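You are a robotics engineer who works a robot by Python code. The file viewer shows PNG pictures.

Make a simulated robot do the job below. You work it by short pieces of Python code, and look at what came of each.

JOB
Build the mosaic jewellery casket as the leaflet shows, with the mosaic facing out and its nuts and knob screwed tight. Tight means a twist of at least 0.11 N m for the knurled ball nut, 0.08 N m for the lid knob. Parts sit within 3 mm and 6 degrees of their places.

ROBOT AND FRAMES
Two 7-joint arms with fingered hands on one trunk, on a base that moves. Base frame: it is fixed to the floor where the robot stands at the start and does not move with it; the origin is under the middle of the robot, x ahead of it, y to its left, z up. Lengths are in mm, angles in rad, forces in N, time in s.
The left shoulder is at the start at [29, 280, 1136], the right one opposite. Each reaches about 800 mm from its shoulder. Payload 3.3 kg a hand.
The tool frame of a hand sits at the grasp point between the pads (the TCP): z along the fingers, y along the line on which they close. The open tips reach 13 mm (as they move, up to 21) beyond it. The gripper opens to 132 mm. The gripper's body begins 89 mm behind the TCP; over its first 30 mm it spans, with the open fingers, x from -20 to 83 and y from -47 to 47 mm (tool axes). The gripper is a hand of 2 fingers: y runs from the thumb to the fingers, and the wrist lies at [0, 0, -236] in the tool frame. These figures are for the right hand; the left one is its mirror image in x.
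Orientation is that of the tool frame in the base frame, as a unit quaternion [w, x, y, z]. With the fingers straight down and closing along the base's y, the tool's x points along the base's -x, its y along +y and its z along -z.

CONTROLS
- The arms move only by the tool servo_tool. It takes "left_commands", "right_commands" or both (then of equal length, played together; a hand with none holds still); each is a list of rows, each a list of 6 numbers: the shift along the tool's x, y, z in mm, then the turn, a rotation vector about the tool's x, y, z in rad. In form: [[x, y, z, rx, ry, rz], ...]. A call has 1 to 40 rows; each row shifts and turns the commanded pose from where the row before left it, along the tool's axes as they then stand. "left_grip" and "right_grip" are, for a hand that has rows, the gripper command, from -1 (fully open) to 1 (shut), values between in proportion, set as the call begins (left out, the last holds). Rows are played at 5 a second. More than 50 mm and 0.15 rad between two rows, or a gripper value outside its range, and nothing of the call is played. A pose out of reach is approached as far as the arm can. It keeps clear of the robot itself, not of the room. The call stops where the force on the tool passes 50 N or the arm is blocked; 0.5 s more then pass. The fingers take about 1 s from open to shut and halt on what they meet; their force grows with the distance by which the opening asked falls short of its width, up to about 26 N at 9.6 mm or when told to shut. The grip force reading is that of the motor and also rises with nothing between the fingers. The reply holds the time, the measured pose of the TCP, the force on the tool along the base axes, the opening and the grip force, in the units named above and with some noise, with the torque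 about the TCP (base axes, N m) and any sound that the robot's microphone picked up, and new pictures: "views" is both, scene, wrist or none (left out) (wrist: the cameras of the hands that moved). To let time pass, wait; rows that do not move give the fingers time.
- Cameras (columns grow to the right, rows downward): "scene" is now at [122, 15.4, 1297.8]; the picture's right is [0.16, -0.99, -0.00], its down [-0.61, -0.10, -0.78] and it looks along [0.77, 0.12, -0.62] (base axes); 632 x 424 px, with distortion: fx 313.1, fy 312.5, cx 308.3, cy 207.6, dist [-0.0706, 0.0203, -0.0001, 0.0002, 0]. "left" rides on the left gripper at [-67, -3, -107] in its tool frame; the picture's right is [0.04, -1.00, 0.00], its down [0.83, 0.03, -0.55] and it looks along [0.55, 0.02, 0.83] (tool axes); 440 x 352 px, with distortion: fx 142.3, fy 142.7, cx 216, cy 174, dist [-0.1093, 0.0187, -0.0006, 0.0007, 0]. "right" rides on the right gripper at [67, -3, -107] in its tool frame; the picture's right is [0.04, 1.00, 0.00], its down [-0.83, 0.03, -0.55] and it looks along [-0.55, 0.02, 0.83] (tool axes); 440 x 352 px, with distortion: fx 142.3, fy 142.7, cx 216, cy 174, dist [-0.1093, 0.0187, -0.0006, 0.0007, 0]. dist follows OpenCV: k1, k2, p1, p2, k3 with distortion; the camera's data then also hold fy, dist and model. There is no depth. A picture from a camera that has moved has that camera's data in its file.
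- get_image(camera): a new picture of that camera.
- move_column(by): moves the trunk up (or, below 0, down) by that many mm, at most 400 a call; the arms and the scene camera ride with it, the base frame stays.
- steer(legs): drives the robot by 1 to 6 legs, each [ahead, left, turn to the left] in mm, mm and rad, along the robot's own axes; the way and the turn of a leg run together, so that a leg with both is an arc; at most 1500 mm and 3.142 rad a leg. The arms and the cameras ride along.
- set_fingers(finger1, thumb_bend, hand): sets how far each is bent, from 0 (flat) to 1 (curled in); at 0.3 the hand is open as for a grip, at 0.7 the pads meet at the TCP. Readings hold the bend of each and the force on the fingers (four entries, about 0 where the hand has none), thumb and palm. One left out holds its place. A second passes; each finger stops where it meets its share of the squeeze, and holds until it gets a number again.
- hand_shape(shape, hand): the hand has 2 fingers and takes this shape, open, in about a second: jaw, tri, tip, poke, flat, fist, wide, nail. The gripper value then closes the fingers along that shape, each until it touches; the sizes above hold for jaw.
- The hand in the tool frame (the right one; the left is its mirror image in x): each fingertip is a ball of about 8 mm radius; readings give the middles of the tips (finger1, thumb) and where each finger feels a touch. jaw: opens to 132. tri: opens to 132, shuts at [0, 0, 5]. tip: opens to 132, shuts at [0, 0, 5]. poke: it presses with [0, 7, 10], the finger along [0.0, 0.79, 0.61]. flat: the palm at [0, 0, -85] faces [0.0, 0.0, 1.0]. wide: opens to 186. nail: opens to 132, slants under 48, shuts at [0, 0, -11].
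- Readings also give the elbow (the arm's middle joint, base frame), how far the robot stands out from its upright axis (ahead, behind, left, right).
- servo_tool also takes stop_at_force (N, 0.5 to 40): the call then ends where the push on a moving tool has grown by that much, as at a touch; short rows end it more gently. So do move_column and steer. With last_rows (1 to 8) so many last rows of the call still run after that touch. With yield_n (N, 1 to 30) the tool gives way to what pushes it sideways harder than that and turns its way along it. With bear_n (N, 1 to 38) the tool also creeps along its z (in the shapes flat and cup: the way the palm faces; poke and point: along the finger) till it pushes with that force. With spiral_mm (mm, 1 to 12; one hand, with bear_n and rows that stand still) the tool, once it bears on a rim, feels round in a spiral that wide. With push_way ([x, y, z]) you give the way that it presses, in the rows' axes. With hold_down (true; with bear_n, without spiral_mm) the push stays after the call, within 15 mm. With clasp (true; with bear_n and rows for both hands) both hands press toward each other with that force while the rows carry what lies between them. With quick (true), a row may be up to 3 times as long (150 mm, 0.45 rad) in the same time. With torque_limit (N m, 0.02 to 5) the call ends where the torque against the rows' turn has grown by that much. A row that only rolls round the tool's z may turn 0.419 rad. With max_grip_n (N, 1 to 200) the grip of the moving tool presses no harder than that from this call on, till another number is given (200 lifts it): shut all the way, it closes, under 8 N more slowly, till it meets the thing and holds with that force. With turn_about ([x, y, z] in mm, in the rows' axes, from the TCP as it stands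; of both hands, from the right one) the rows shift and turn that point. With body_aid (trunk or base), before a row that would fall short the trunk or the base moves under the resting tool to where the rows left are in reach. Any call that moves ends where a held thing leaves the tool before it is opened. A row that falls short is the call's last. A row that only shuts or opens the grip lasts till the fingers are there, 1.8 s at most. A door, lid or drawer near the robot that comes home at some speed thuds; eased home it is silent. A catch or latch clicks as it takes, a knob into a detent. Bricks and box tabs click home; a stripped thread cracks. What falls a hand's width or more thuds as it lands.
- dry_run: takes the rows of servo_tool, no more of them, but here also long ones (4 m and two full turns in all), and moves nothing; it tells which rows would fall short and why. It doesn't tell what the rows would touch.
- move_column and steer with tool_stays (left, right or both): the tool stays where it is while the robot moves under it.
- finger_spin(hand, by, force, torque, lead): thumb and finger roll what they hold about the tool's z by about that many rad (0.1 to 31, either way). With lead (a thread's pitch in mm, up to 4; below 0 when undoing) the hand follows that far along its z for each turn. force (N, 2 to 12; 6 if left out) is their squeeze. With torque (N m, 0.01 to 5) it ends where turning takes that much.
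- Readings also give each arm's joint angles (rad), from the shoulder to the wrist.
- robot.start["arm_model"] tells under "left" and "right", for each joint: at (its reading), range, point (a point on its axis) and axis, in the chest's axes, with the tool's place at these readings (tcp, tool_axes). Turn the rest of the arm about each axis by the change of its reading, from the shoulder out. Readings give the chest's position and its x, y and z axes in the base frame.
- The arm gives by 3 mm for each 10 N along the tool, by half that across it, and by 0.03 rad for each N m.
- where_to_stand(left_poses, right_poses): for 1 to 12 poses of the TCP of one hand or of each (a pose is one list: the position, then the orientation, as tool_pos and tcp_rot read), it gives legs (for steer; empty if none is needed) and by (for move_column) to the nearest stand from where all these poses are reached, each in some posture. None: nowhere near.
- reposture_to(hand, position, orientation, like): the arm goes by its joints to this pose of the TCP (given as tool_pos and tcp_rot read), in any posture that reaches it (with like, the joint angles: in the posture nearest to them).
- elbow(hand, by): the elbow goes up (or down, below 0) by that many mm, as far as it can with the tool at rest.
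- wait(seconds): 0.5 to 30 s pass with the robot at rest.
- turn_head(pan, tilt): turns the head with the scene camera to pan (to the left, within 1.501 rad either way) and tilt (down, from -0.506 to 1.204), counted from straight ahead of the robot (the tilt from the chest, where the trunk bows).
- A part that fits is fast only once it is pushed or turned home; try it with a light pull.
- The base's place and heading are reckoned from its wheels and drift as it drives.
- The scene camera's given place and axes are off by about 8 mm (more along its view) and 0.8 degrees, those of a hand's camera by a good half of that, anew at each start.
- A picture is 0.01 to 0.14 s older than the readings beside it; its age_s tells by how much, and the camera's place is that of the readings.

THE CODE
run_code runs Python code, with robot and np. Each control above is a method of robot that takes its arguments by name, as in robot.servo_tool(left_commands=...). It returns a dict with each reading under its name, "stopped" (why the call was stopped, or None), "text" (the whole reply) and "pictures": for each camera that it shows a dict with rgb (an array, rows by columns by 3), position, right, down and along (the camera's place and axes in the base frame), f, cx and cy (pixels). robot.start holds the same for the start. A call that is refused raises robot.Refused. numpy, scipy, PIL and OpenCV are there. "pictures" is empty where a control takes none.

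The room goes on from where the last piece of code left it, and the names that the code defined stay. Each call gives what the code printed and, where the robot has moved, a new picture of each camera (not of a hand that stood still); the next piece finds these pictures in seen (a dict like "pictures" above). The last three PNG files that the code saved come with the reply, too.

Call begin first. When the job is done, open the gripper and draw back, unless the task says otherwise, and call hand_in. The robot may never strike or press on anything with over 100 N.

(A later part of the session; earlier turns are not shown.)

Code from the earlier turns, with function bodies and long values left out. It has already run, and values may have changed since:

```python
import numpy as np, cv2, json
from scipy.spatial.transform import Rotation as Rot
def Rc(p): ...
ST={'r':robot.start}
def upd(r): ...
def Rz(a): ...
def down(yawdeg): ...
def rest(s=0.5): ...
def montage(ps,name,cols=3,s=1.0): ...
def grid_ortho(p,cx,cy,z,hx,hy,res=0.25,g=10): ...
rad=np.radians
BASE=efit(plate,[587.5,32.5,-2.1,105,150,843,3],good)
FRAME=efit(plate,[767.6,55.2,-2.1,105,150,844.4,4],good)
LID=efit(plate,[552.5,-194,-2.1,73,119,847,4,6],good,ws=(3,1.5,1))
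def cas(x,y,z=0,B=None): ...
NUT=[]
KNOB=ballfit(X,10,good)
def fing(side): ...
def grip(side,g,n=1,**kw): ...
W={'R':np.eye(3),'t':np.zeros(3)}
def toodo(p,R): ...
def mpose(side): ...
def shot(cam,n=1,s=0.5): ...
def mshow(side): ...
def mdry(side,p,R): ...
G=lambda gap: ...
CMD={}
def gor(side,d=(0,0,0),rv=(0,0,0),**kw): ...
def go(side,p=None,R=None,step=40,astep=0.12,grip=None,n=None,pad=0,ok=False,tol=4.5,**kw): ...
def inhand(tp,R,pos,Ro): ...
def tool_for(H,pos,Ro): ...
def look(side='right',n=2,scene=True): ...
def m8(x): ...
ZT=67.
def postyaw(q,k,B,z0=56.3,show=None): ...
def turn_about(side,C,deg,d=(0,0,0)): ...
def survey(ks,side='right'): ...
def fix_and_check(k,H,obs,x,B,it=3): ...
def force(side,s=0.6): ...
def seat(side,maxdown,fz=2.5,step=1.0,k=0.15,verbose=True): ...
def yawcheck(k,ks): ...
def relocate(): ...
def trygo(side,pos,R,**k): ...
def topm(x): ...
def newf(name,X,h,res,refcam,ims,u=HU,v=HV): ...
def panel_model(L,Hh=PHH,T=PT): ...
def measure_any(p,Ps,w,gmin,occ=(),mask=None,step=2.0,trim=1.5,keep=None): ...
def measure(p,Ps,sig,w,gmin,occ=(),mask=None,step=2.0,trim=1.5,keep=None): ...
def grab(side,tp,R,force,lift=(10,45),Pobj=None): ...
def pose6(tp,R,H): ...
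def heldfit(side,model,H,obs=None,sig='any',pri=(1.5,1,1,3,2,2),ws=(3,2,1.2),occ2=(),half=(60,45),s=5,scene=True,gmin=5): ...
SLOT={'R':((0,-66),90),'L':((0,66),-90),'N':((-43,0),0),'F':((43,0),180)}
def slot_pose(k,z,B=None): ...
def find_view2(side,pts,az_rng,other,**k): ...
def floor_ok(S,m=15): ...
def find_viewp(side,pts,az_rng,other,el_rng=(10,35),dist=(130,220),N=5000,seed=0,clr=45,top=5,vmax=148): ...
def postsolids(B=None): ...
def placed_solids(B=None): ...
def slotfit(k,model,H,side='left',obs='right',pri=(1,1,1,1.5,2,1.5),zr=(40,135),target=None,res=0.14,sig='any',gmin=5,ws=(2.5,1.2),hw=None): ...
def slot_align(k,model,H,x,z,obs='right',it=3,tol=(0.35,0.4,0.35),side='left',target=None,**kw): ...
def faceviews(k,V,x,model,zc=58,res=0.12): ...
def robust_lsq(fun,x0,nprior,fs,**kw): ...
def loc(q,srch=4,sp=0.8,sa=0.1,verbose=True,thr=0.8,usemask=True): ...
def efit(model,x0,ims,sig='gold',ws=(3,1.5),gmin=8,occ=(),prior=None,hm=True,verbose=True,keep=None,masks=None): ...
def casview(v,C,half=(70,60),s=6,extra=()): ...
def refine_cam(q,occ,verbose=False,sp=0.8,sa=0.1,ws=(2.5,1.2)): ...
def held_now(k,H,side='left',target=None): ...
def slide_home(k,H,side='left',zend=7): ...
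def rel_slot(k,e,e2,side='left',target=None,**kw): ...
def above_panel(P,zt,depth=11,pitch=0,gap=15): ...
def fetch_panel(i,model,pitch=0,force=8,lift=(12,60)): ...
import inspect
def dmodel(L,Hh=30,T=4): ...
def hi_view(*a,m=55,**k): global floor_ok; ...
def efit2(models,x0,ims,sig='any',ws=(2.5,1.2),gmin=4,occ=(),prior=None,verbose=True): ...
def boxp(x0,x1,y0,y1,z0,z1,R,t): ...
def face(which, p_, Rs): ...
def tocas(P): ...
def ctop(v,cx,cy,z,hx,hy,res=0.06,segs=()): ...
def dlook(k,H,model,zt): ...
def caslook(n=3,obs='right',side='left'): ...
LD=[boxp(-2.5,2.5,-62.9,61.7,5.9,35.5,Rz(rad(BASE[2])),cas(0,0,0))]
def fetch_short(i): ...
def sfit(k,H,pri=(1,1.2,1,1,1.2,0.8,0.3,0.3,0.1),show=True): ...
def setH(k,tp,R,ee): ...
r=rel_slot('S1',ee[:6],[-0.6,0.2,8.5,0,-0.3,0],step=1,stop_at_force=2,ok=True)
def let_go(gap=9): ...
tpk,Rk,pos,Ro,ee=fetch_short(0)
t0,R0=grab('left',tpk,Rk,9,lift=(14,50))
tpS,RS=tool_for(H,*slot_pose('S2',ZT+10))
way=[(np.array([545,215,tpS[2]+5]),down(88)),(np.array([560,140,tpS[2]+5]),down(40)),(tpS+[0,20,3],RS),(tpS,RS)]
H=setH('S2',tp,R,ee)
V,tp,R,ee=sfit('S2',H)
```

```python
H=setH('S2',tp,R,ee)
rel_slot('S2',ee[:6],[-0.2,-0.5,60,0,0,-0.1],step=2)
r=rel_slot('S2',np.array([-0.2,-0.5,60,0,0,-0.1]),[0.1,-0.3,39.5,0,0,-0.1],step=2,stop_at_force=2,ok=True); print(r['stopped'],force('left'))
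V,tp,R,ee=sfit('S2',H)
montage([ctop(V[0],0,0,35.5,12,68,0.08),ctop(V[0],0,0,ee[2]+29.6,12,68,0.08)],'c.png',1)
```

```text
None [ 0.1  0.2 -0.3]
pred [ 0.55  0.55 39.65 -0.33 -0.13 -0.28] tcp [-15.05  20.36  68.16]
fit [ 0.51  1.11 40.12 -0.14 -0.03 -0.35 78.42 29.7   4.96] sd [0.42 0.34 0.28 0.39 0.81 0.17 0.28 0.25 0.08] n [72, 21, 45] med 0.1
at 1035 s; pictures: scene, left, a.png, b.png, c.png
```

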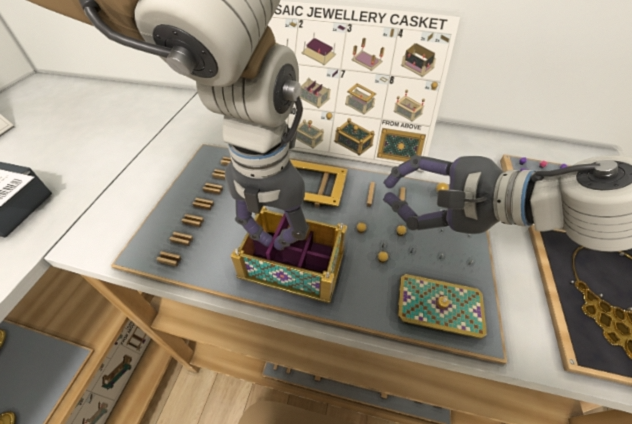

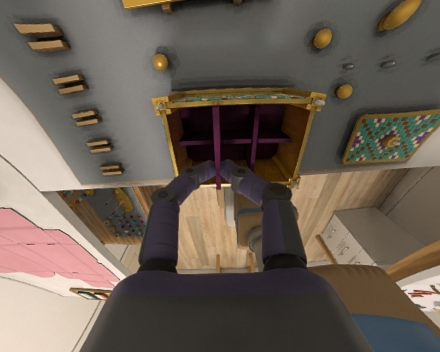

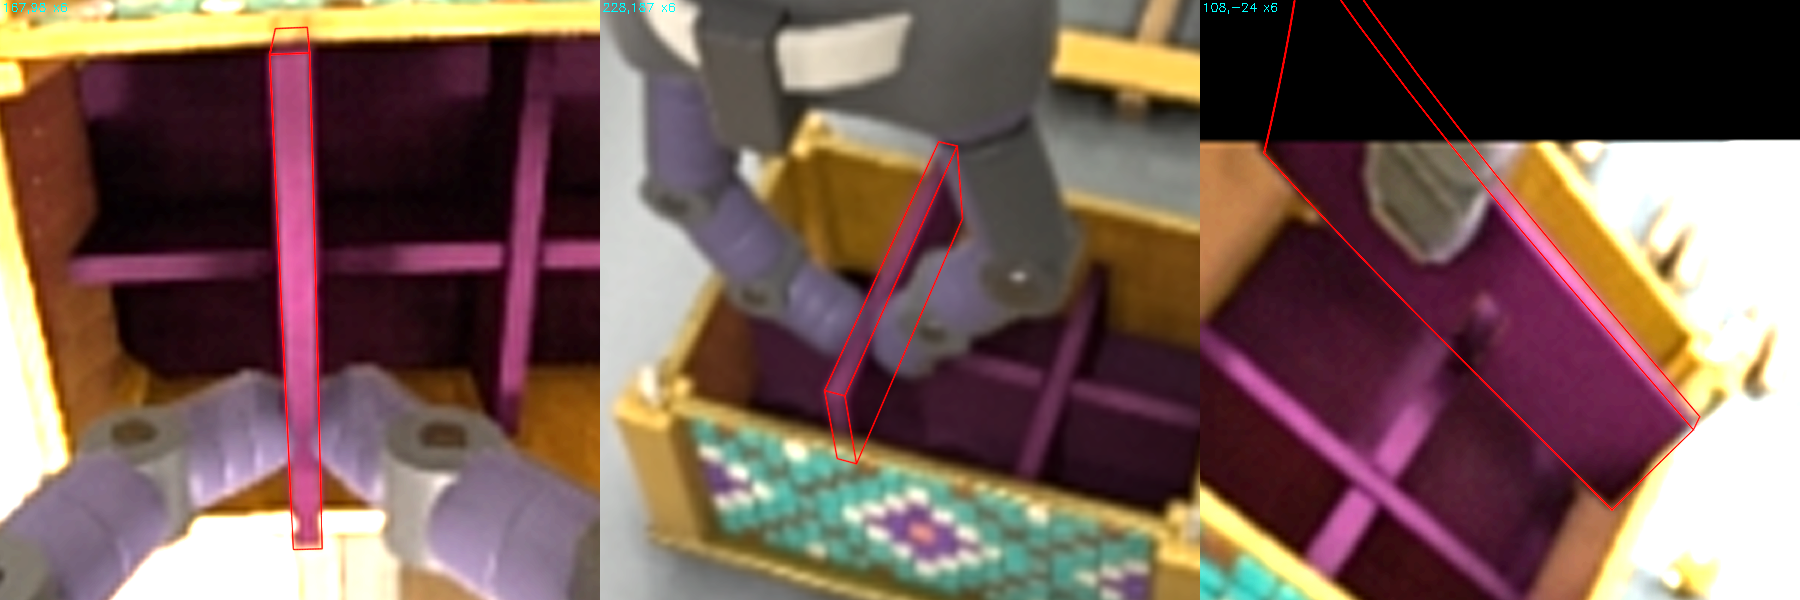

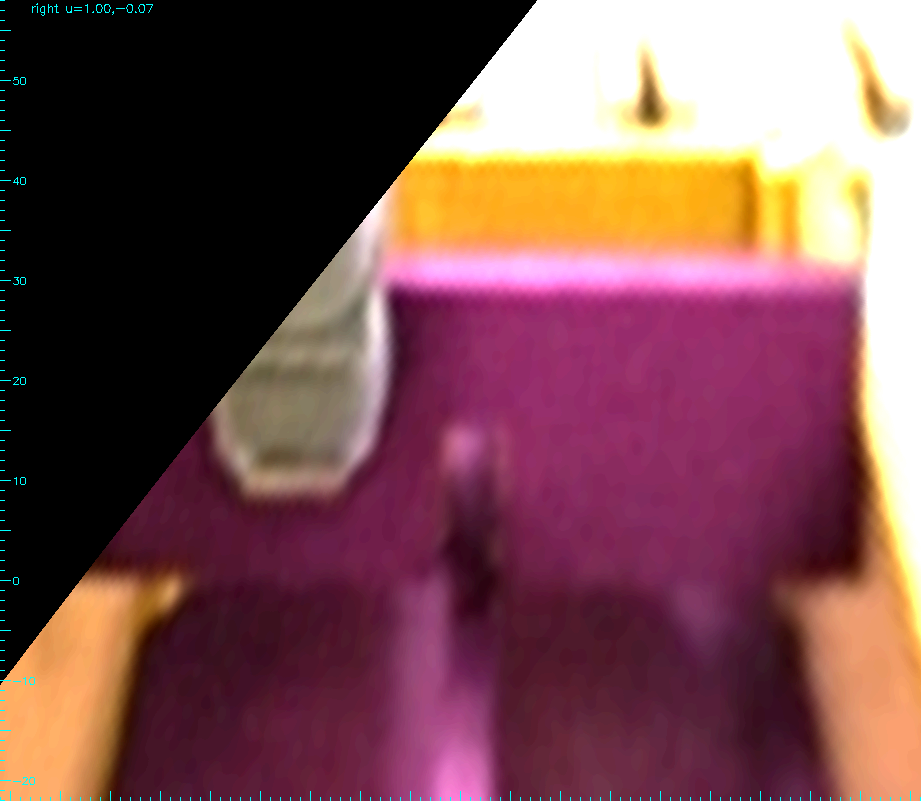

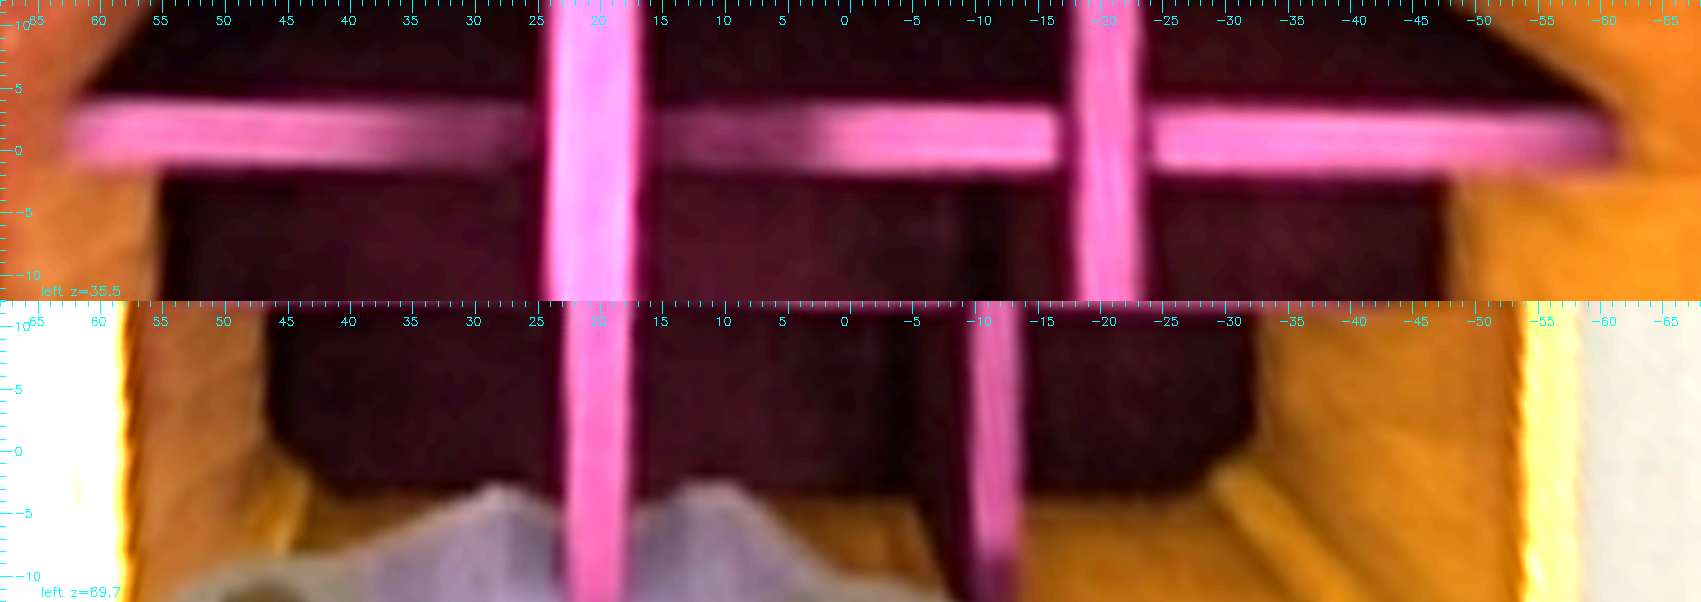

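```python
ee[1]=0.7; H=setH('S2',tp,R,ee)
e1=np.array([0.15,0.15,38,-0.1,0,-0.2]); rel_slot('S2',ee[:6],e1,step=0.8)
e2=e1.copy(); e2[2]=23.5
r=rel_slot('S2',e1,e2,step=0.8,stop_at_force=1.5,ok=True); print(r['stopped'],force('left'))
V,tp,R,ee=sfit('S2',H)
```

```text
None [-0.6  0.   0.1]
pred [-0.27  0.85 22.85  0.35  0.19  0.12] tcp [-15.15  20.9   50.76]
fit [ 0.03  0.66 22.94  0.01 -0.31  0.26 78.58 29.67  4.94] sd [0.37 0.19 0.3  0.43 0.71 0.19 0.22 0.25 0.08] n [73, 20, 46] med 0.12
at 1041 s; pictures: scene, left, a.png, b.png
```

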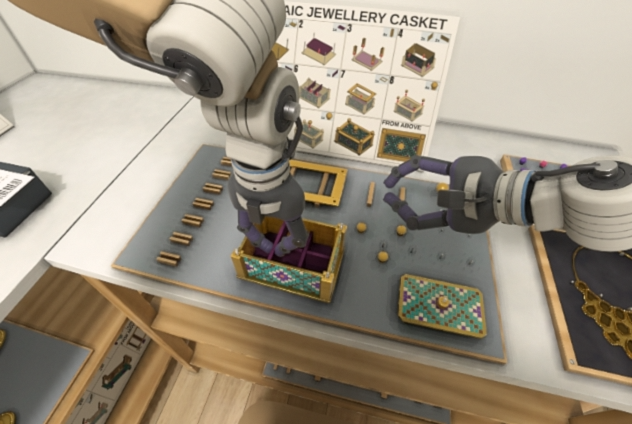

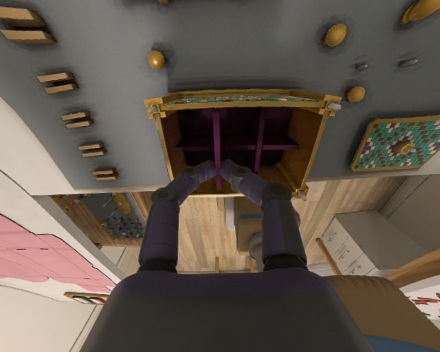

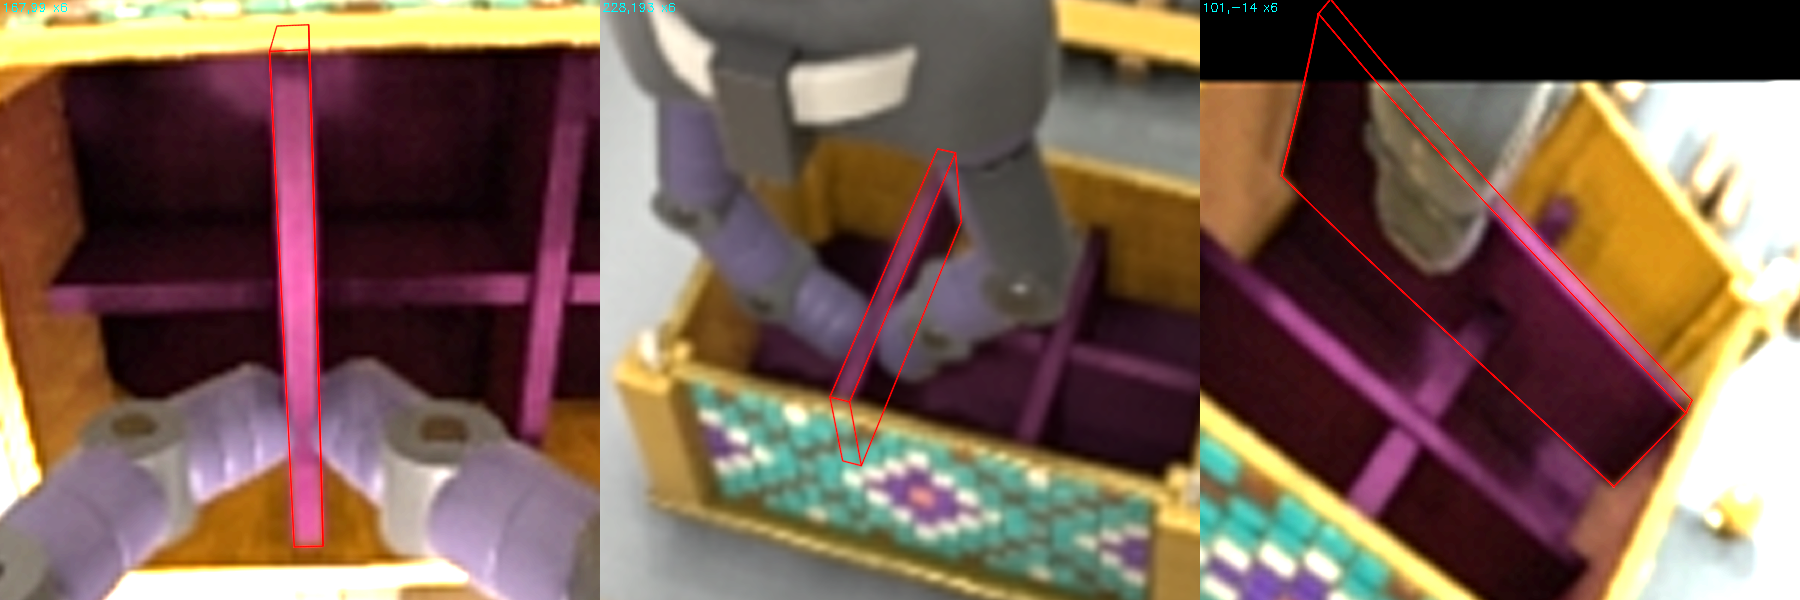

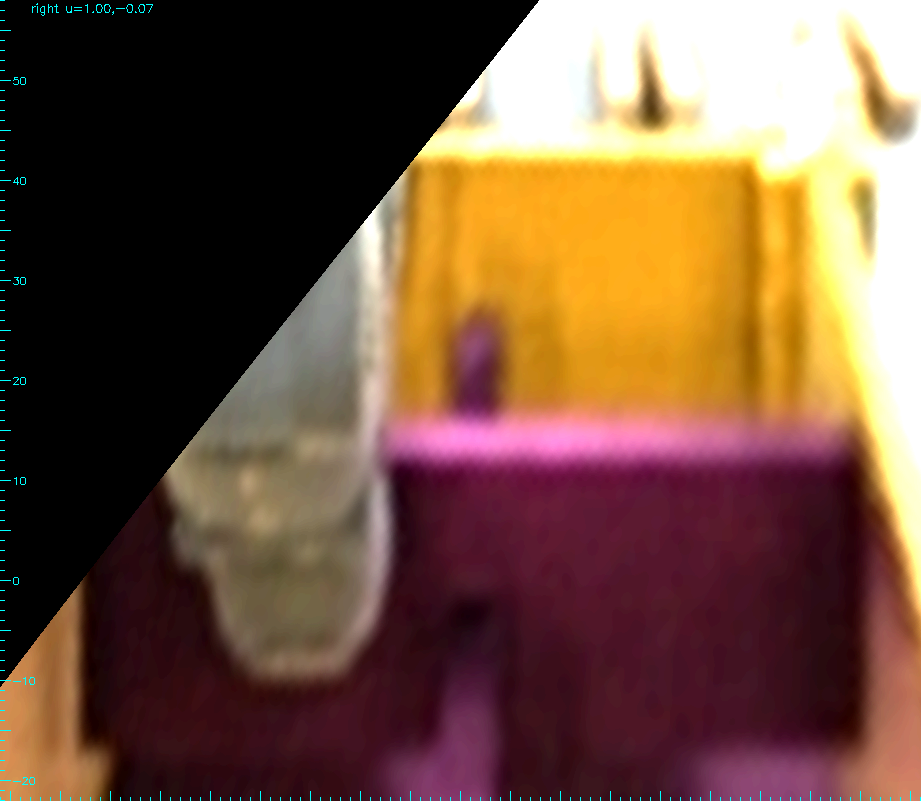

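```python
H=setH('S2',tp,R,ee)
e1=np.array([0.05,0.1,22.9,0,-0.2,0.1]); rel_slot('S2',ee[:6],e1,step=0.8)
r=gor('left',[0,0,-9],step=0.7,stop_at_force=1.5,ok=True); print(r['stopped'],force('left'))
V,tp,R,ee=sfit('S2',H)
```

```text
None [0.6 0.5 0.1]
pred [-0.1   0.47 14.17 -0.12 -0.38  0.28] tcp [-15.27  21.05  42.03]
fit [-0.    0.43 14.2  -0.12 -0.56  0.23 78.55 29.6   4.93] sd [0.51 0.21 0.37 0.63 0.98 0.23 0.24 0.29 0.09] n [69, 18, 38] med 0.15
at 1046 s; pictures: scene, left, a.png, b.png
```

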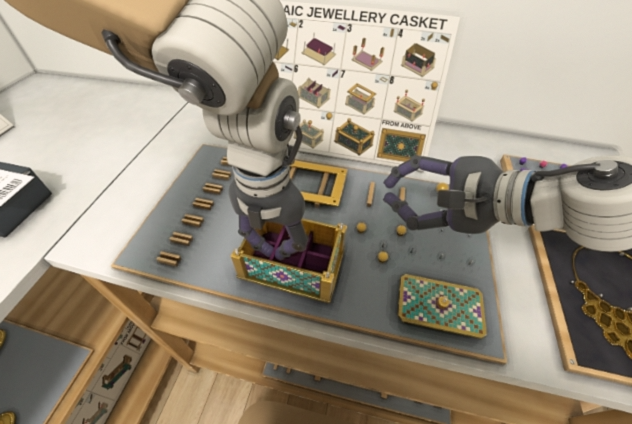

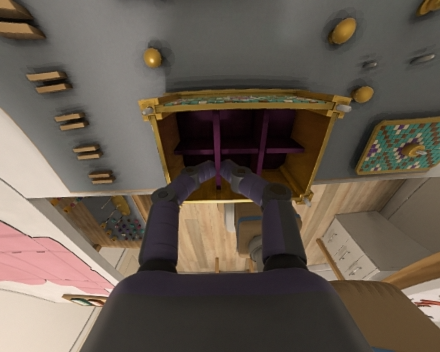

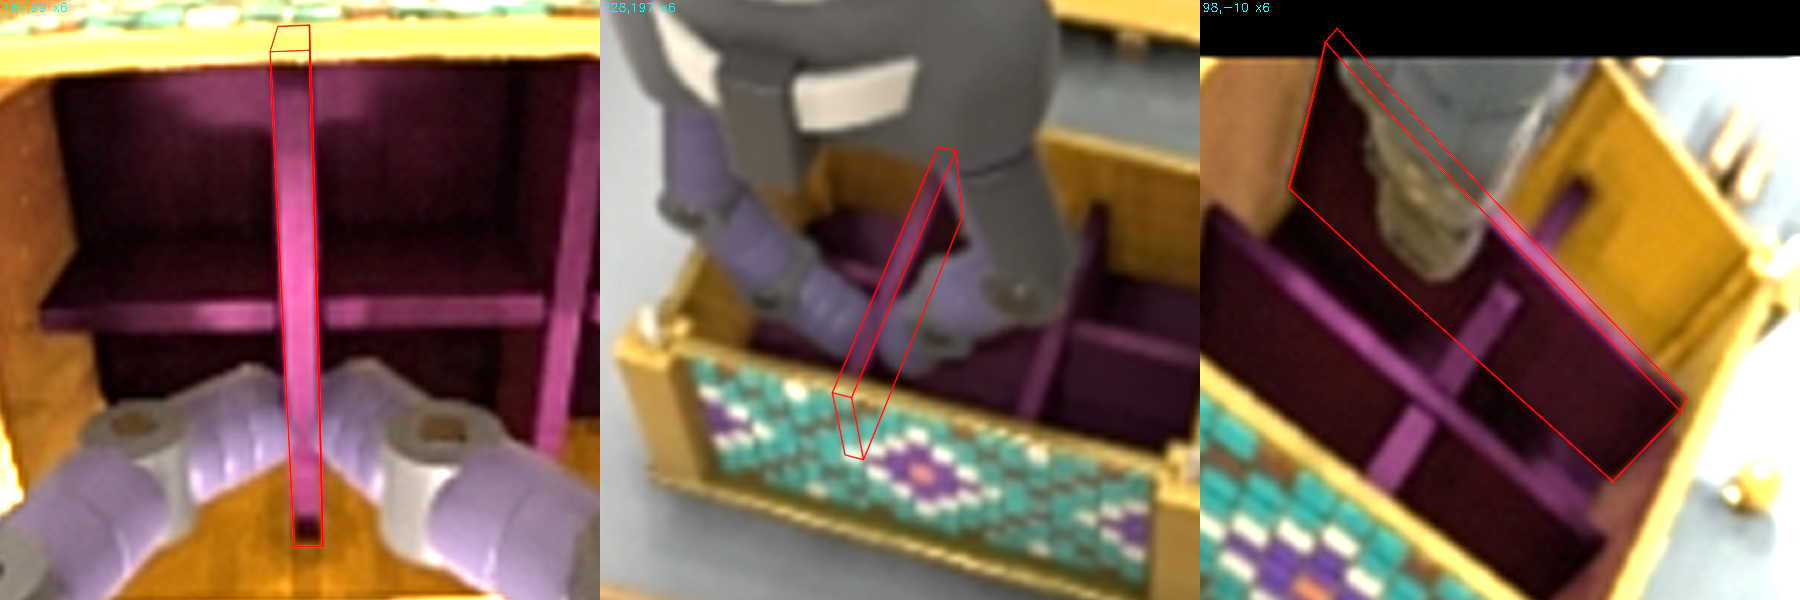

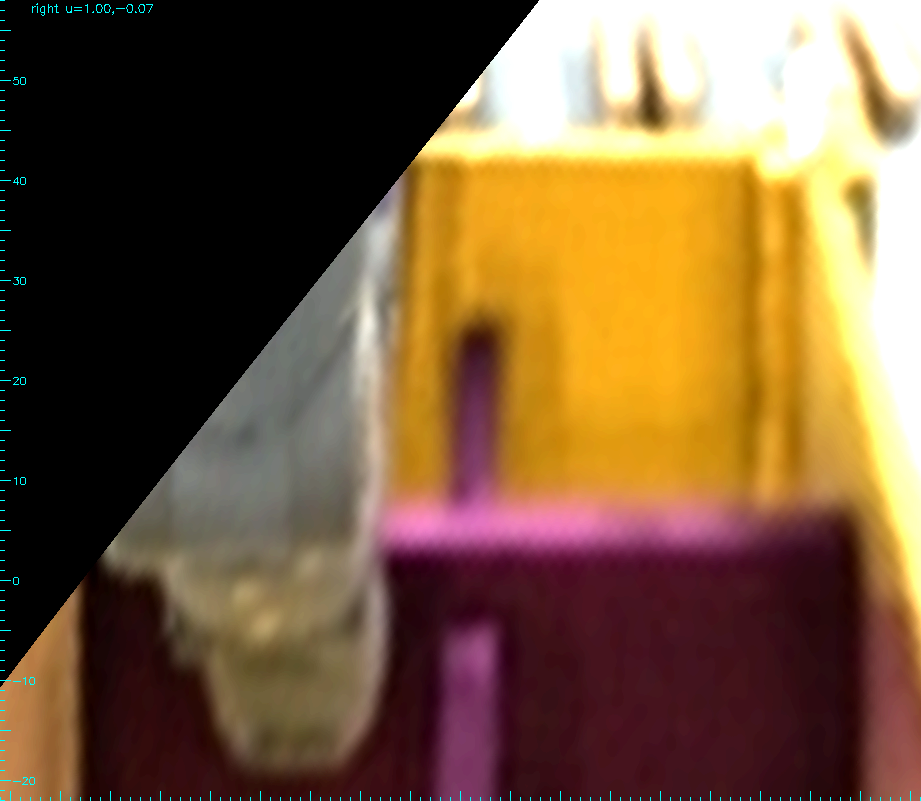

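```python
H=setH('S2',tp,R,ee)
r=rel_slot('S2',ee[:6],[0.0,-0.2,8.5,0,-0.3,0.1],step=1,stop_at_force=2,ok=True); print(r['stopped'],force('left'))
z,f=seat('left',6,fz=1.5,step=0.7); fing('left')
V,tp,R,ee=sfit('S2',H)
```

```text
None [ 0.2 -1.1 -0.2]
seat: went 2.1 F [ 0.1 -0.5  1. ] gap 0.8
jaw 0.8 [[0.0, 8.4, 5.2], [0.6, -8.8, 4.9]] [0.7, 0.7] 8.6 [8.0, 0.0, 0.0, 0.0, 8.1, 0.0]
pred [ 0.47  0.46  6.57 -0.1  -0.45 -0.25] tcp [-15.25  20.67  34.39]
fit [ 0.68  0.59  6.69  0.15 -0.79 -0.32 78.54 29.65  4.91] sd [0.45 0.23 0.44 0.68 0.86 0.23 0.25 0.28 0.09] n [70, 17, 44] med 0.2
at 1053 s; pictures: scene, left, a.png, b.png
```

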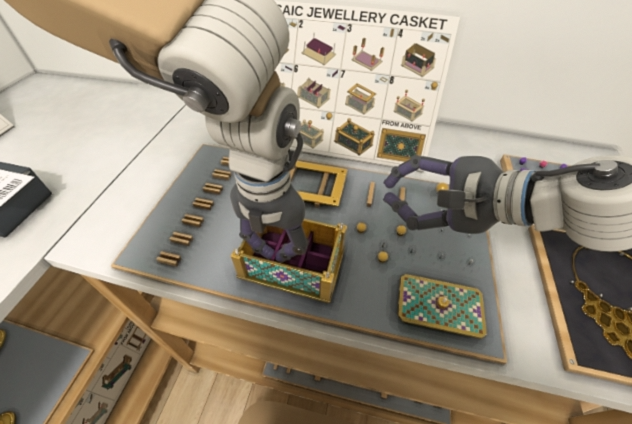

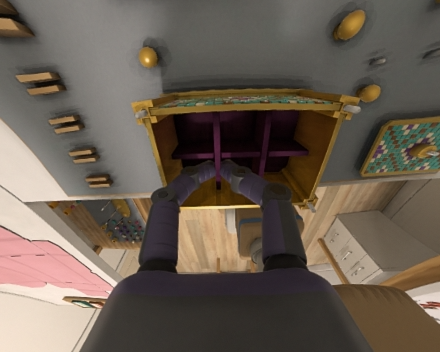

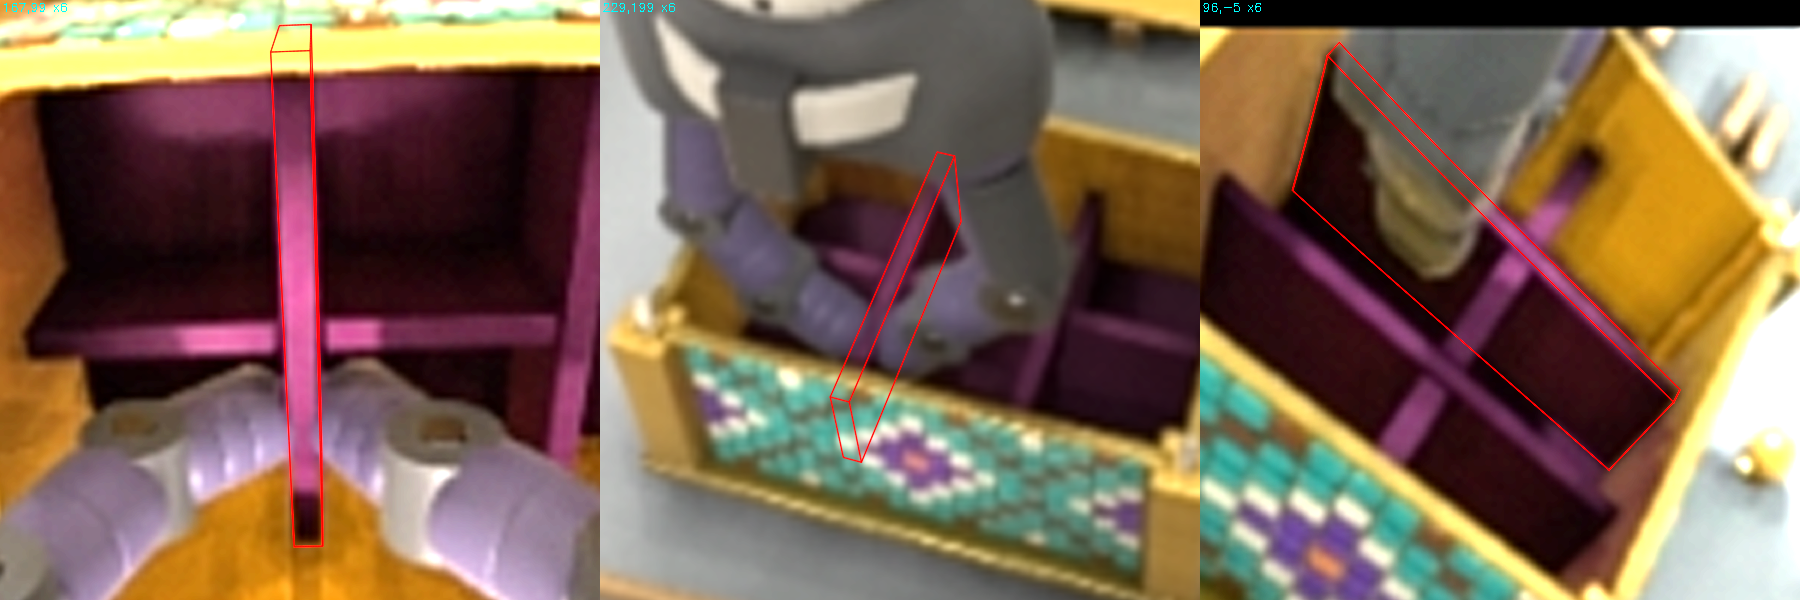

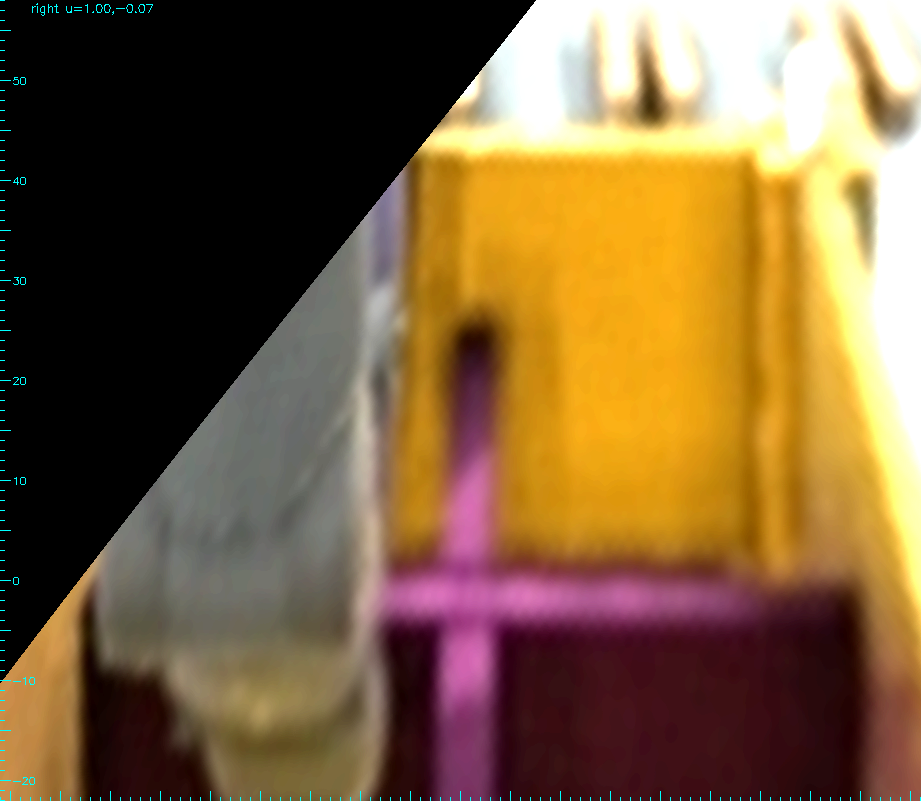

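```python
gor('left',[0,0,-0.5]); print(force('left'))
let_go(9)
EXTRA=LD+[boxp(-39,39.5,-23,-18,5.9,35.5,Rz(rad(BASE[2])),cas(0,0,0)),boxp(-39,39.5,18,23,5.9,35.5,Rz(rad(BASE[2])),cas(0,0,0))]
trygo('left',cas(-60,0,125),down(-4),step=15)
V,occ=caslook()
montage([ctop(V[0],0,0,35.5,44,68,0.15),ctop(V[2],0,0,35.5,44,68,0.15)],'c.png',2)
montage([ctop(V[0],0,0,56,56,80,0.12)],'b.png',1)
print(FRAME,LID,KNOB,NUT)
```

```text
[0.9 0.4 1.6]
jaw 8.5 [[-0.2, 11.9, 5.5], [0.3, -13.2, 4.4]] [0.67, 0.67] 0.1 [0.0, 0.1, 0.0, 0.0, 0.0, 0.0]
t=1058.3 left p=[566.01  58.68 878.4 ] ypr=[-4.23 -1.36  0.39] F=[0.4, -1.1, -0.3] M=[0.0, 0.0, 0.0] gap=8.5 gf=0.1 stop=None
  cam shift [-0.05 -0.35  0.62 -0.02  0.01 -0.06]
  cam shift [-0.3   0.39  0.06  0.02  0.04 -0.01]
  cam shift [ 0.06 -0.24 -0.09 -0.09 -0.01  0.  ]
[767.26  55.37  -2.04 102.96 149.62 844.44   2.04] [ 551.91 -193.43   -1.99   75.95  122.11  847.41    2.21    7.18] [ 798.78 -210.4   846.5     9.88] [array([673.7 , -64.36, 841.94,   7.45]), array([ 681.84, -133.55,  841.33,    7.47]), array([ 620.38, -104.95,  841.71,    7.42]), array([669.69, 109.97, 842.51,   7.38])]
at 1064 s; pictures: scene, left, c.png, b.png
```

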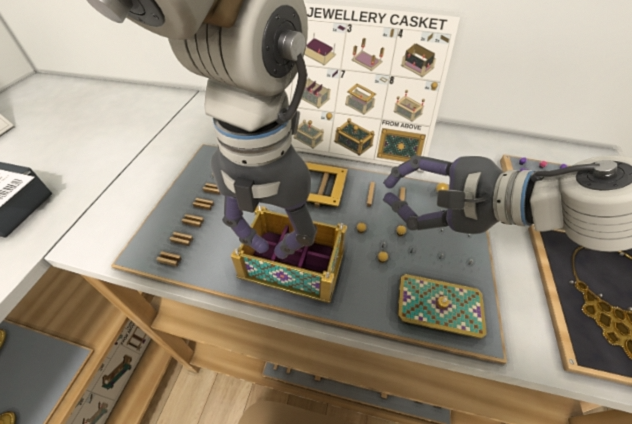

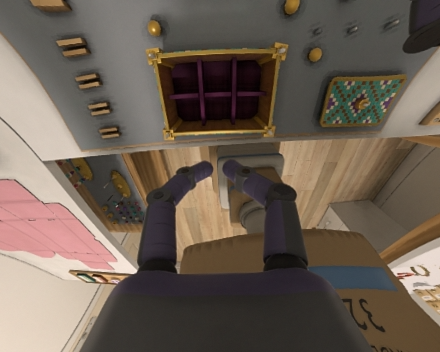

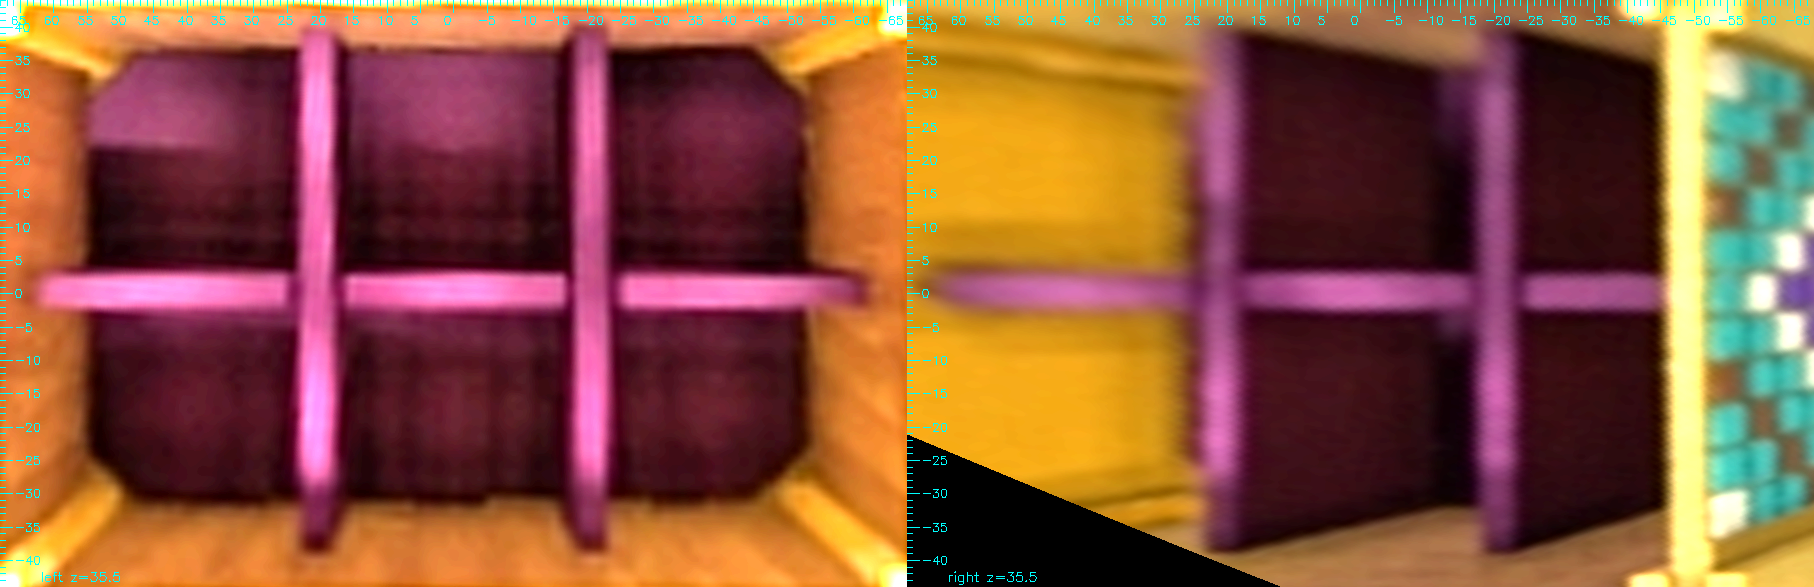

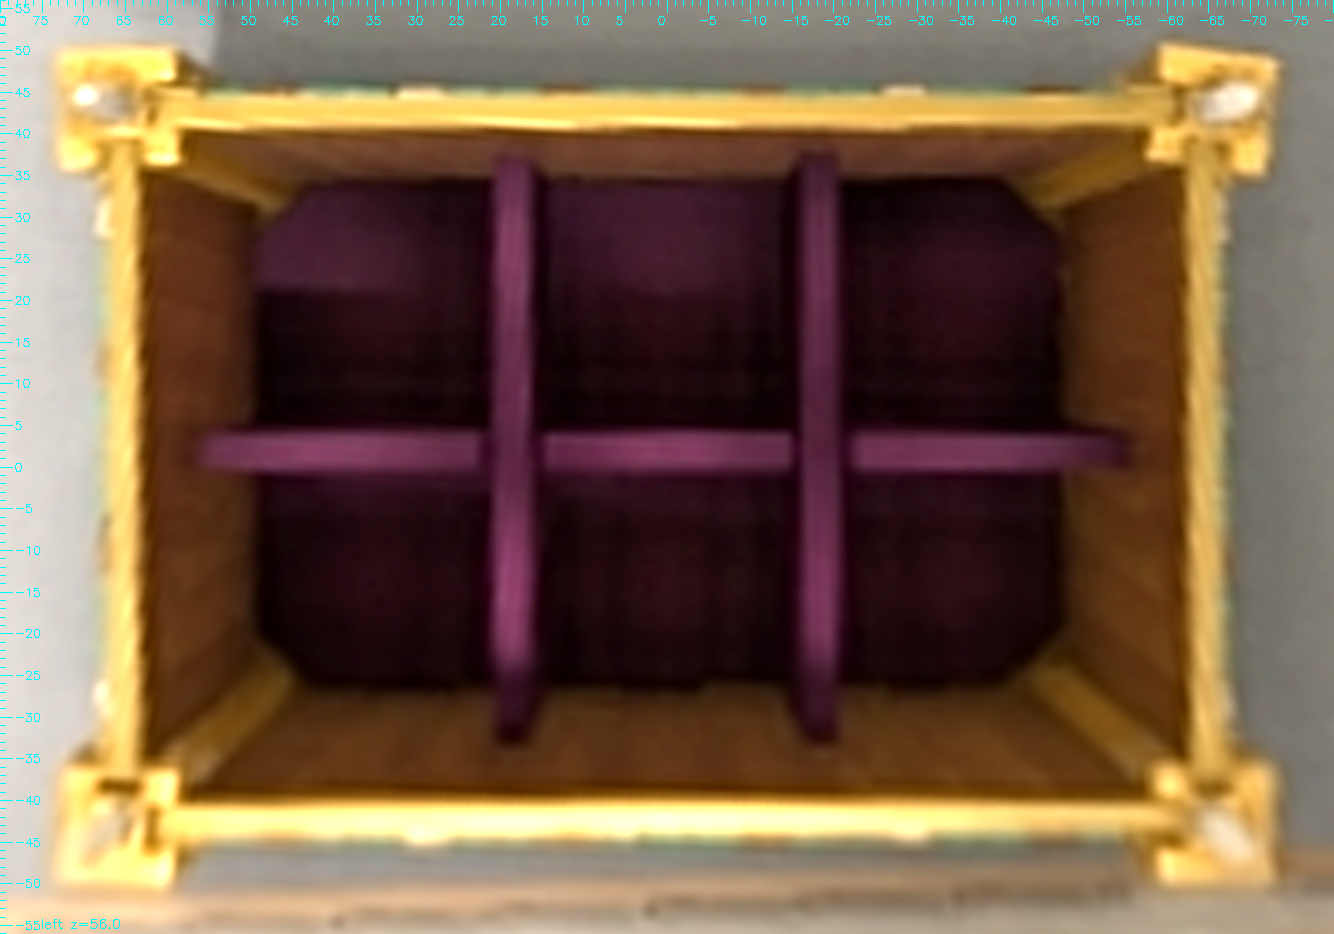

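```python
ims=[]
for pan,tilt in [(-0.8,1.0),(-1.45,1.0)]:
    r=upd(robot.turn_head(pan=pan,tilt=tilt)); ims.append(r['pictures']['scene']['rgb'])
montage(ims,'a.png',2)
upd(robot.turn_head(pan=0.2,tilt=0.75))
def q4(R): 
    q=Rot.from_matrix(R).as_quat(); return [q[3],*q[:3]]
poses=[]
for p in ([767.3,55.4,847],[767.3,55.4,900],[700,50,935],[581,37,905]):
    po,Ro=toodo(np.array(p,float),down(88)); poses.append([*map(float,po),*map(float,q4(Ro))])
print(robot.where_to_stand(left_poses=poses)['text'])
```

```text
legs: [[-75.0, -75.0, 0.0], [0.0, 0.0, -0.524]]
by: 0.0
at 1070 s; pictures: scene, a.png
```

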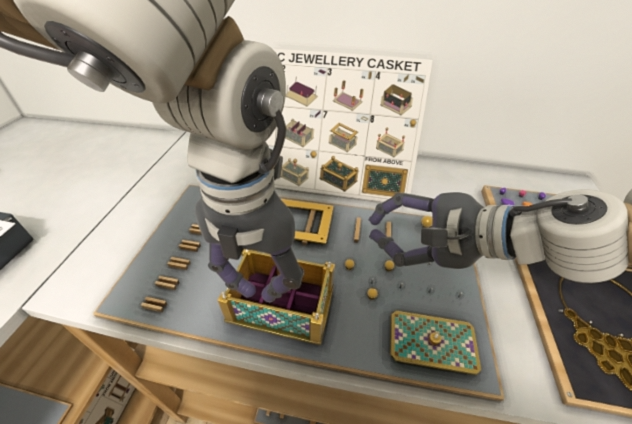

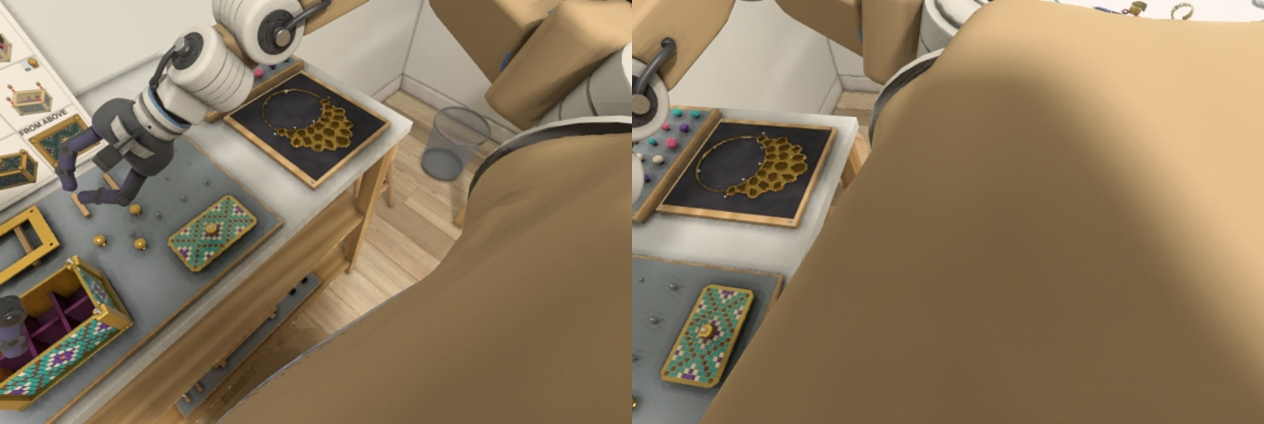

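```python
def base_map():
    b=ST['r']['robot x, y, heading']; p=W['R']@np.r_[b[:2],0]+W['t']; return p[:2],b[2]+np.arctan2(W['R'][1,0],W['R'][0,0])
def drive_to(x,y,h=None):
    p,h0=base_map(); d=Rz(-h0)[:2,:2]@(np.array([x,y])-p); legs=[[float(d[0]),float(d[1]),0.]]
    if h is not None and abs(h-h0)>0.01: legs.append([0.,0.,float(h-h0)])
    r=upd(robot.steer(legs=legs)); print(legs,r['stopped'],base_map()); return r
print(base_map())
drive_to(190,-210,-0.2)
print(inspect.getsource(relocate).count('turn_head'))
def relocate(views=((0.35,0.6),(0.55,0.75))):
    A=[];Bm=[];Rs=[]
    for pan,tilt in views:
        upd(robot.turn_head(pan=pan,tilt=tilt)); q=shot('scene',2)
        q1=loc(q,srch=12,sp=8,sa=0.6,verbose=False); q2=loc(q1,srch=3,sp=2,sa=0.2)
        dR=Rc(q2).T@Rc(q); C=np.array([650,30,860.]); A.append(C); Bm.append(q2['position']+dR@(C-q['position'])); Rs.append(Rot.from_matrix(dR).as_rotvec())
    yaw=np.mean([r[2] for r in Rs]); d=np.mean(Bm,0)-A[0]; print('shift',np.array(Bm)-A[0],'rot',np.degrees(Rs)); d[2]=0
    dR=Rz(yaw); W['R']=dR@W['R']; W['t']=dR@(W['t']-A[0])+A[0]+d
    for s in('left','right'): CMD[s]=mpose(s)
    print('base in map',base_map())
relocate()
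mshow('left'); mshow('right')
```

```text
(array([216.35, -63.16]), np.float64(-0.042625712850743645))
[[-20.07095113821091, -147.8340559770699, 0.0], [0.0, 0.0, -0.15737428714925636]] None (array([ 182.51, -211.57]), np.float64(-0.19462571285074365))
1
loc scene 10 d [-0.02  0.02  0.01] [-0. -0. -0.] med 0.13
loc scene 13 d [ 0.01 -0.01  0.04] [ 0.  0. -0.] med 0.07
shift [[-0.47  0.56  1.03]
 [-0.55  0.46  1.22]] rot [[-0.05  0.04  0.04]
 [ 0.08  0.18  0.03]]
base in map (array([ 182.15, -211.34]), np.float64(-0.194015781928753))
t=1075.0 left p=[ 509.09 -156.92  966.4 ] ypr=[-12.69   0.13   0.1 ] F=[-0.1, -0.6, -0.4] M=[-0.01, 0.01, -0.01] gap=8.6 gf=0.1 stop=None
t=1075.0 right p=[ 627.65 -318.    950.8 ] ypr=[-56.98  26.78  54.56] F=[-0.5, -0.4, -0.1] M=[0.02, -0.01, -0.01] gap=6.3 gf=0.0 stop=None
at 1075 s; pictures: scene, right, left
```

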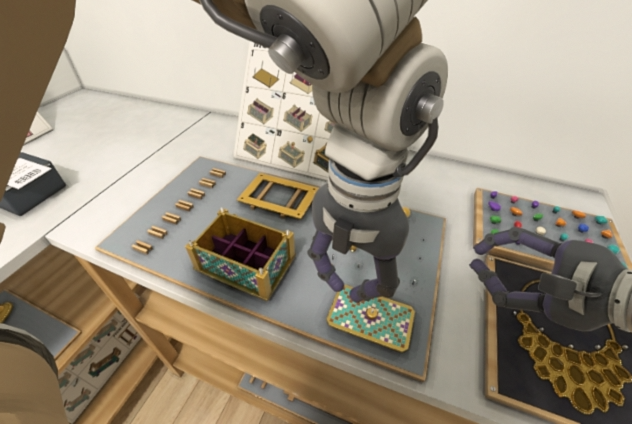

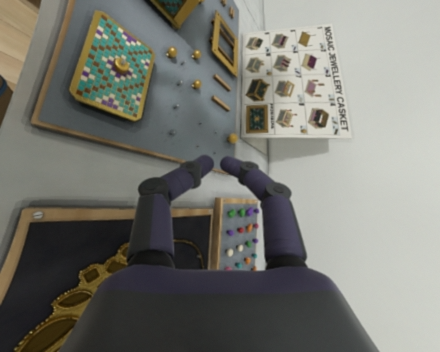

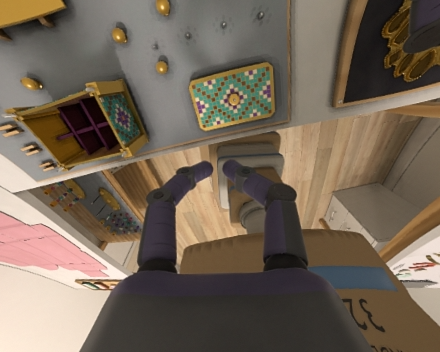

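```python
trygo('left',[640,-40,975],down(40),step=25); trygo('left',[755,40,920],down(88),step=25,grip=G(118))
upd(robot.turn_head(pan=0.5,tilt=0.65))
for p in ([767.3,55.4,847],[767.3,55.4,900],[750,55.4,935]): print(mdry('left',p,down(88)))
q,qs,tp,R,occ=look('left',3); print(tp,ST['r']['left_joint angles']); fing('left')
montage([grid_ortho(q,767,55,844.4,70,95,0.2),grid_ortho(qs,767,55,844.4,70,95,0.2)],'a.png',2)
```

```text
every row is in reach
every row is in reach
every row is in reach
[755.26  40.45 920.45] [2.058, 0.367, -2.361, 0.969, -1.288, 0.677, -0.881]
jaw 116.7 [[0.2, 65.9, 5.0], [0.1, -68.4, 5.0]] [0.35, 0.35] 0.1 [0.0, 0.1, 0.1, 0.0, 0.0, 0.0]
at 1082 s; pictures: scene, left, a.png
```

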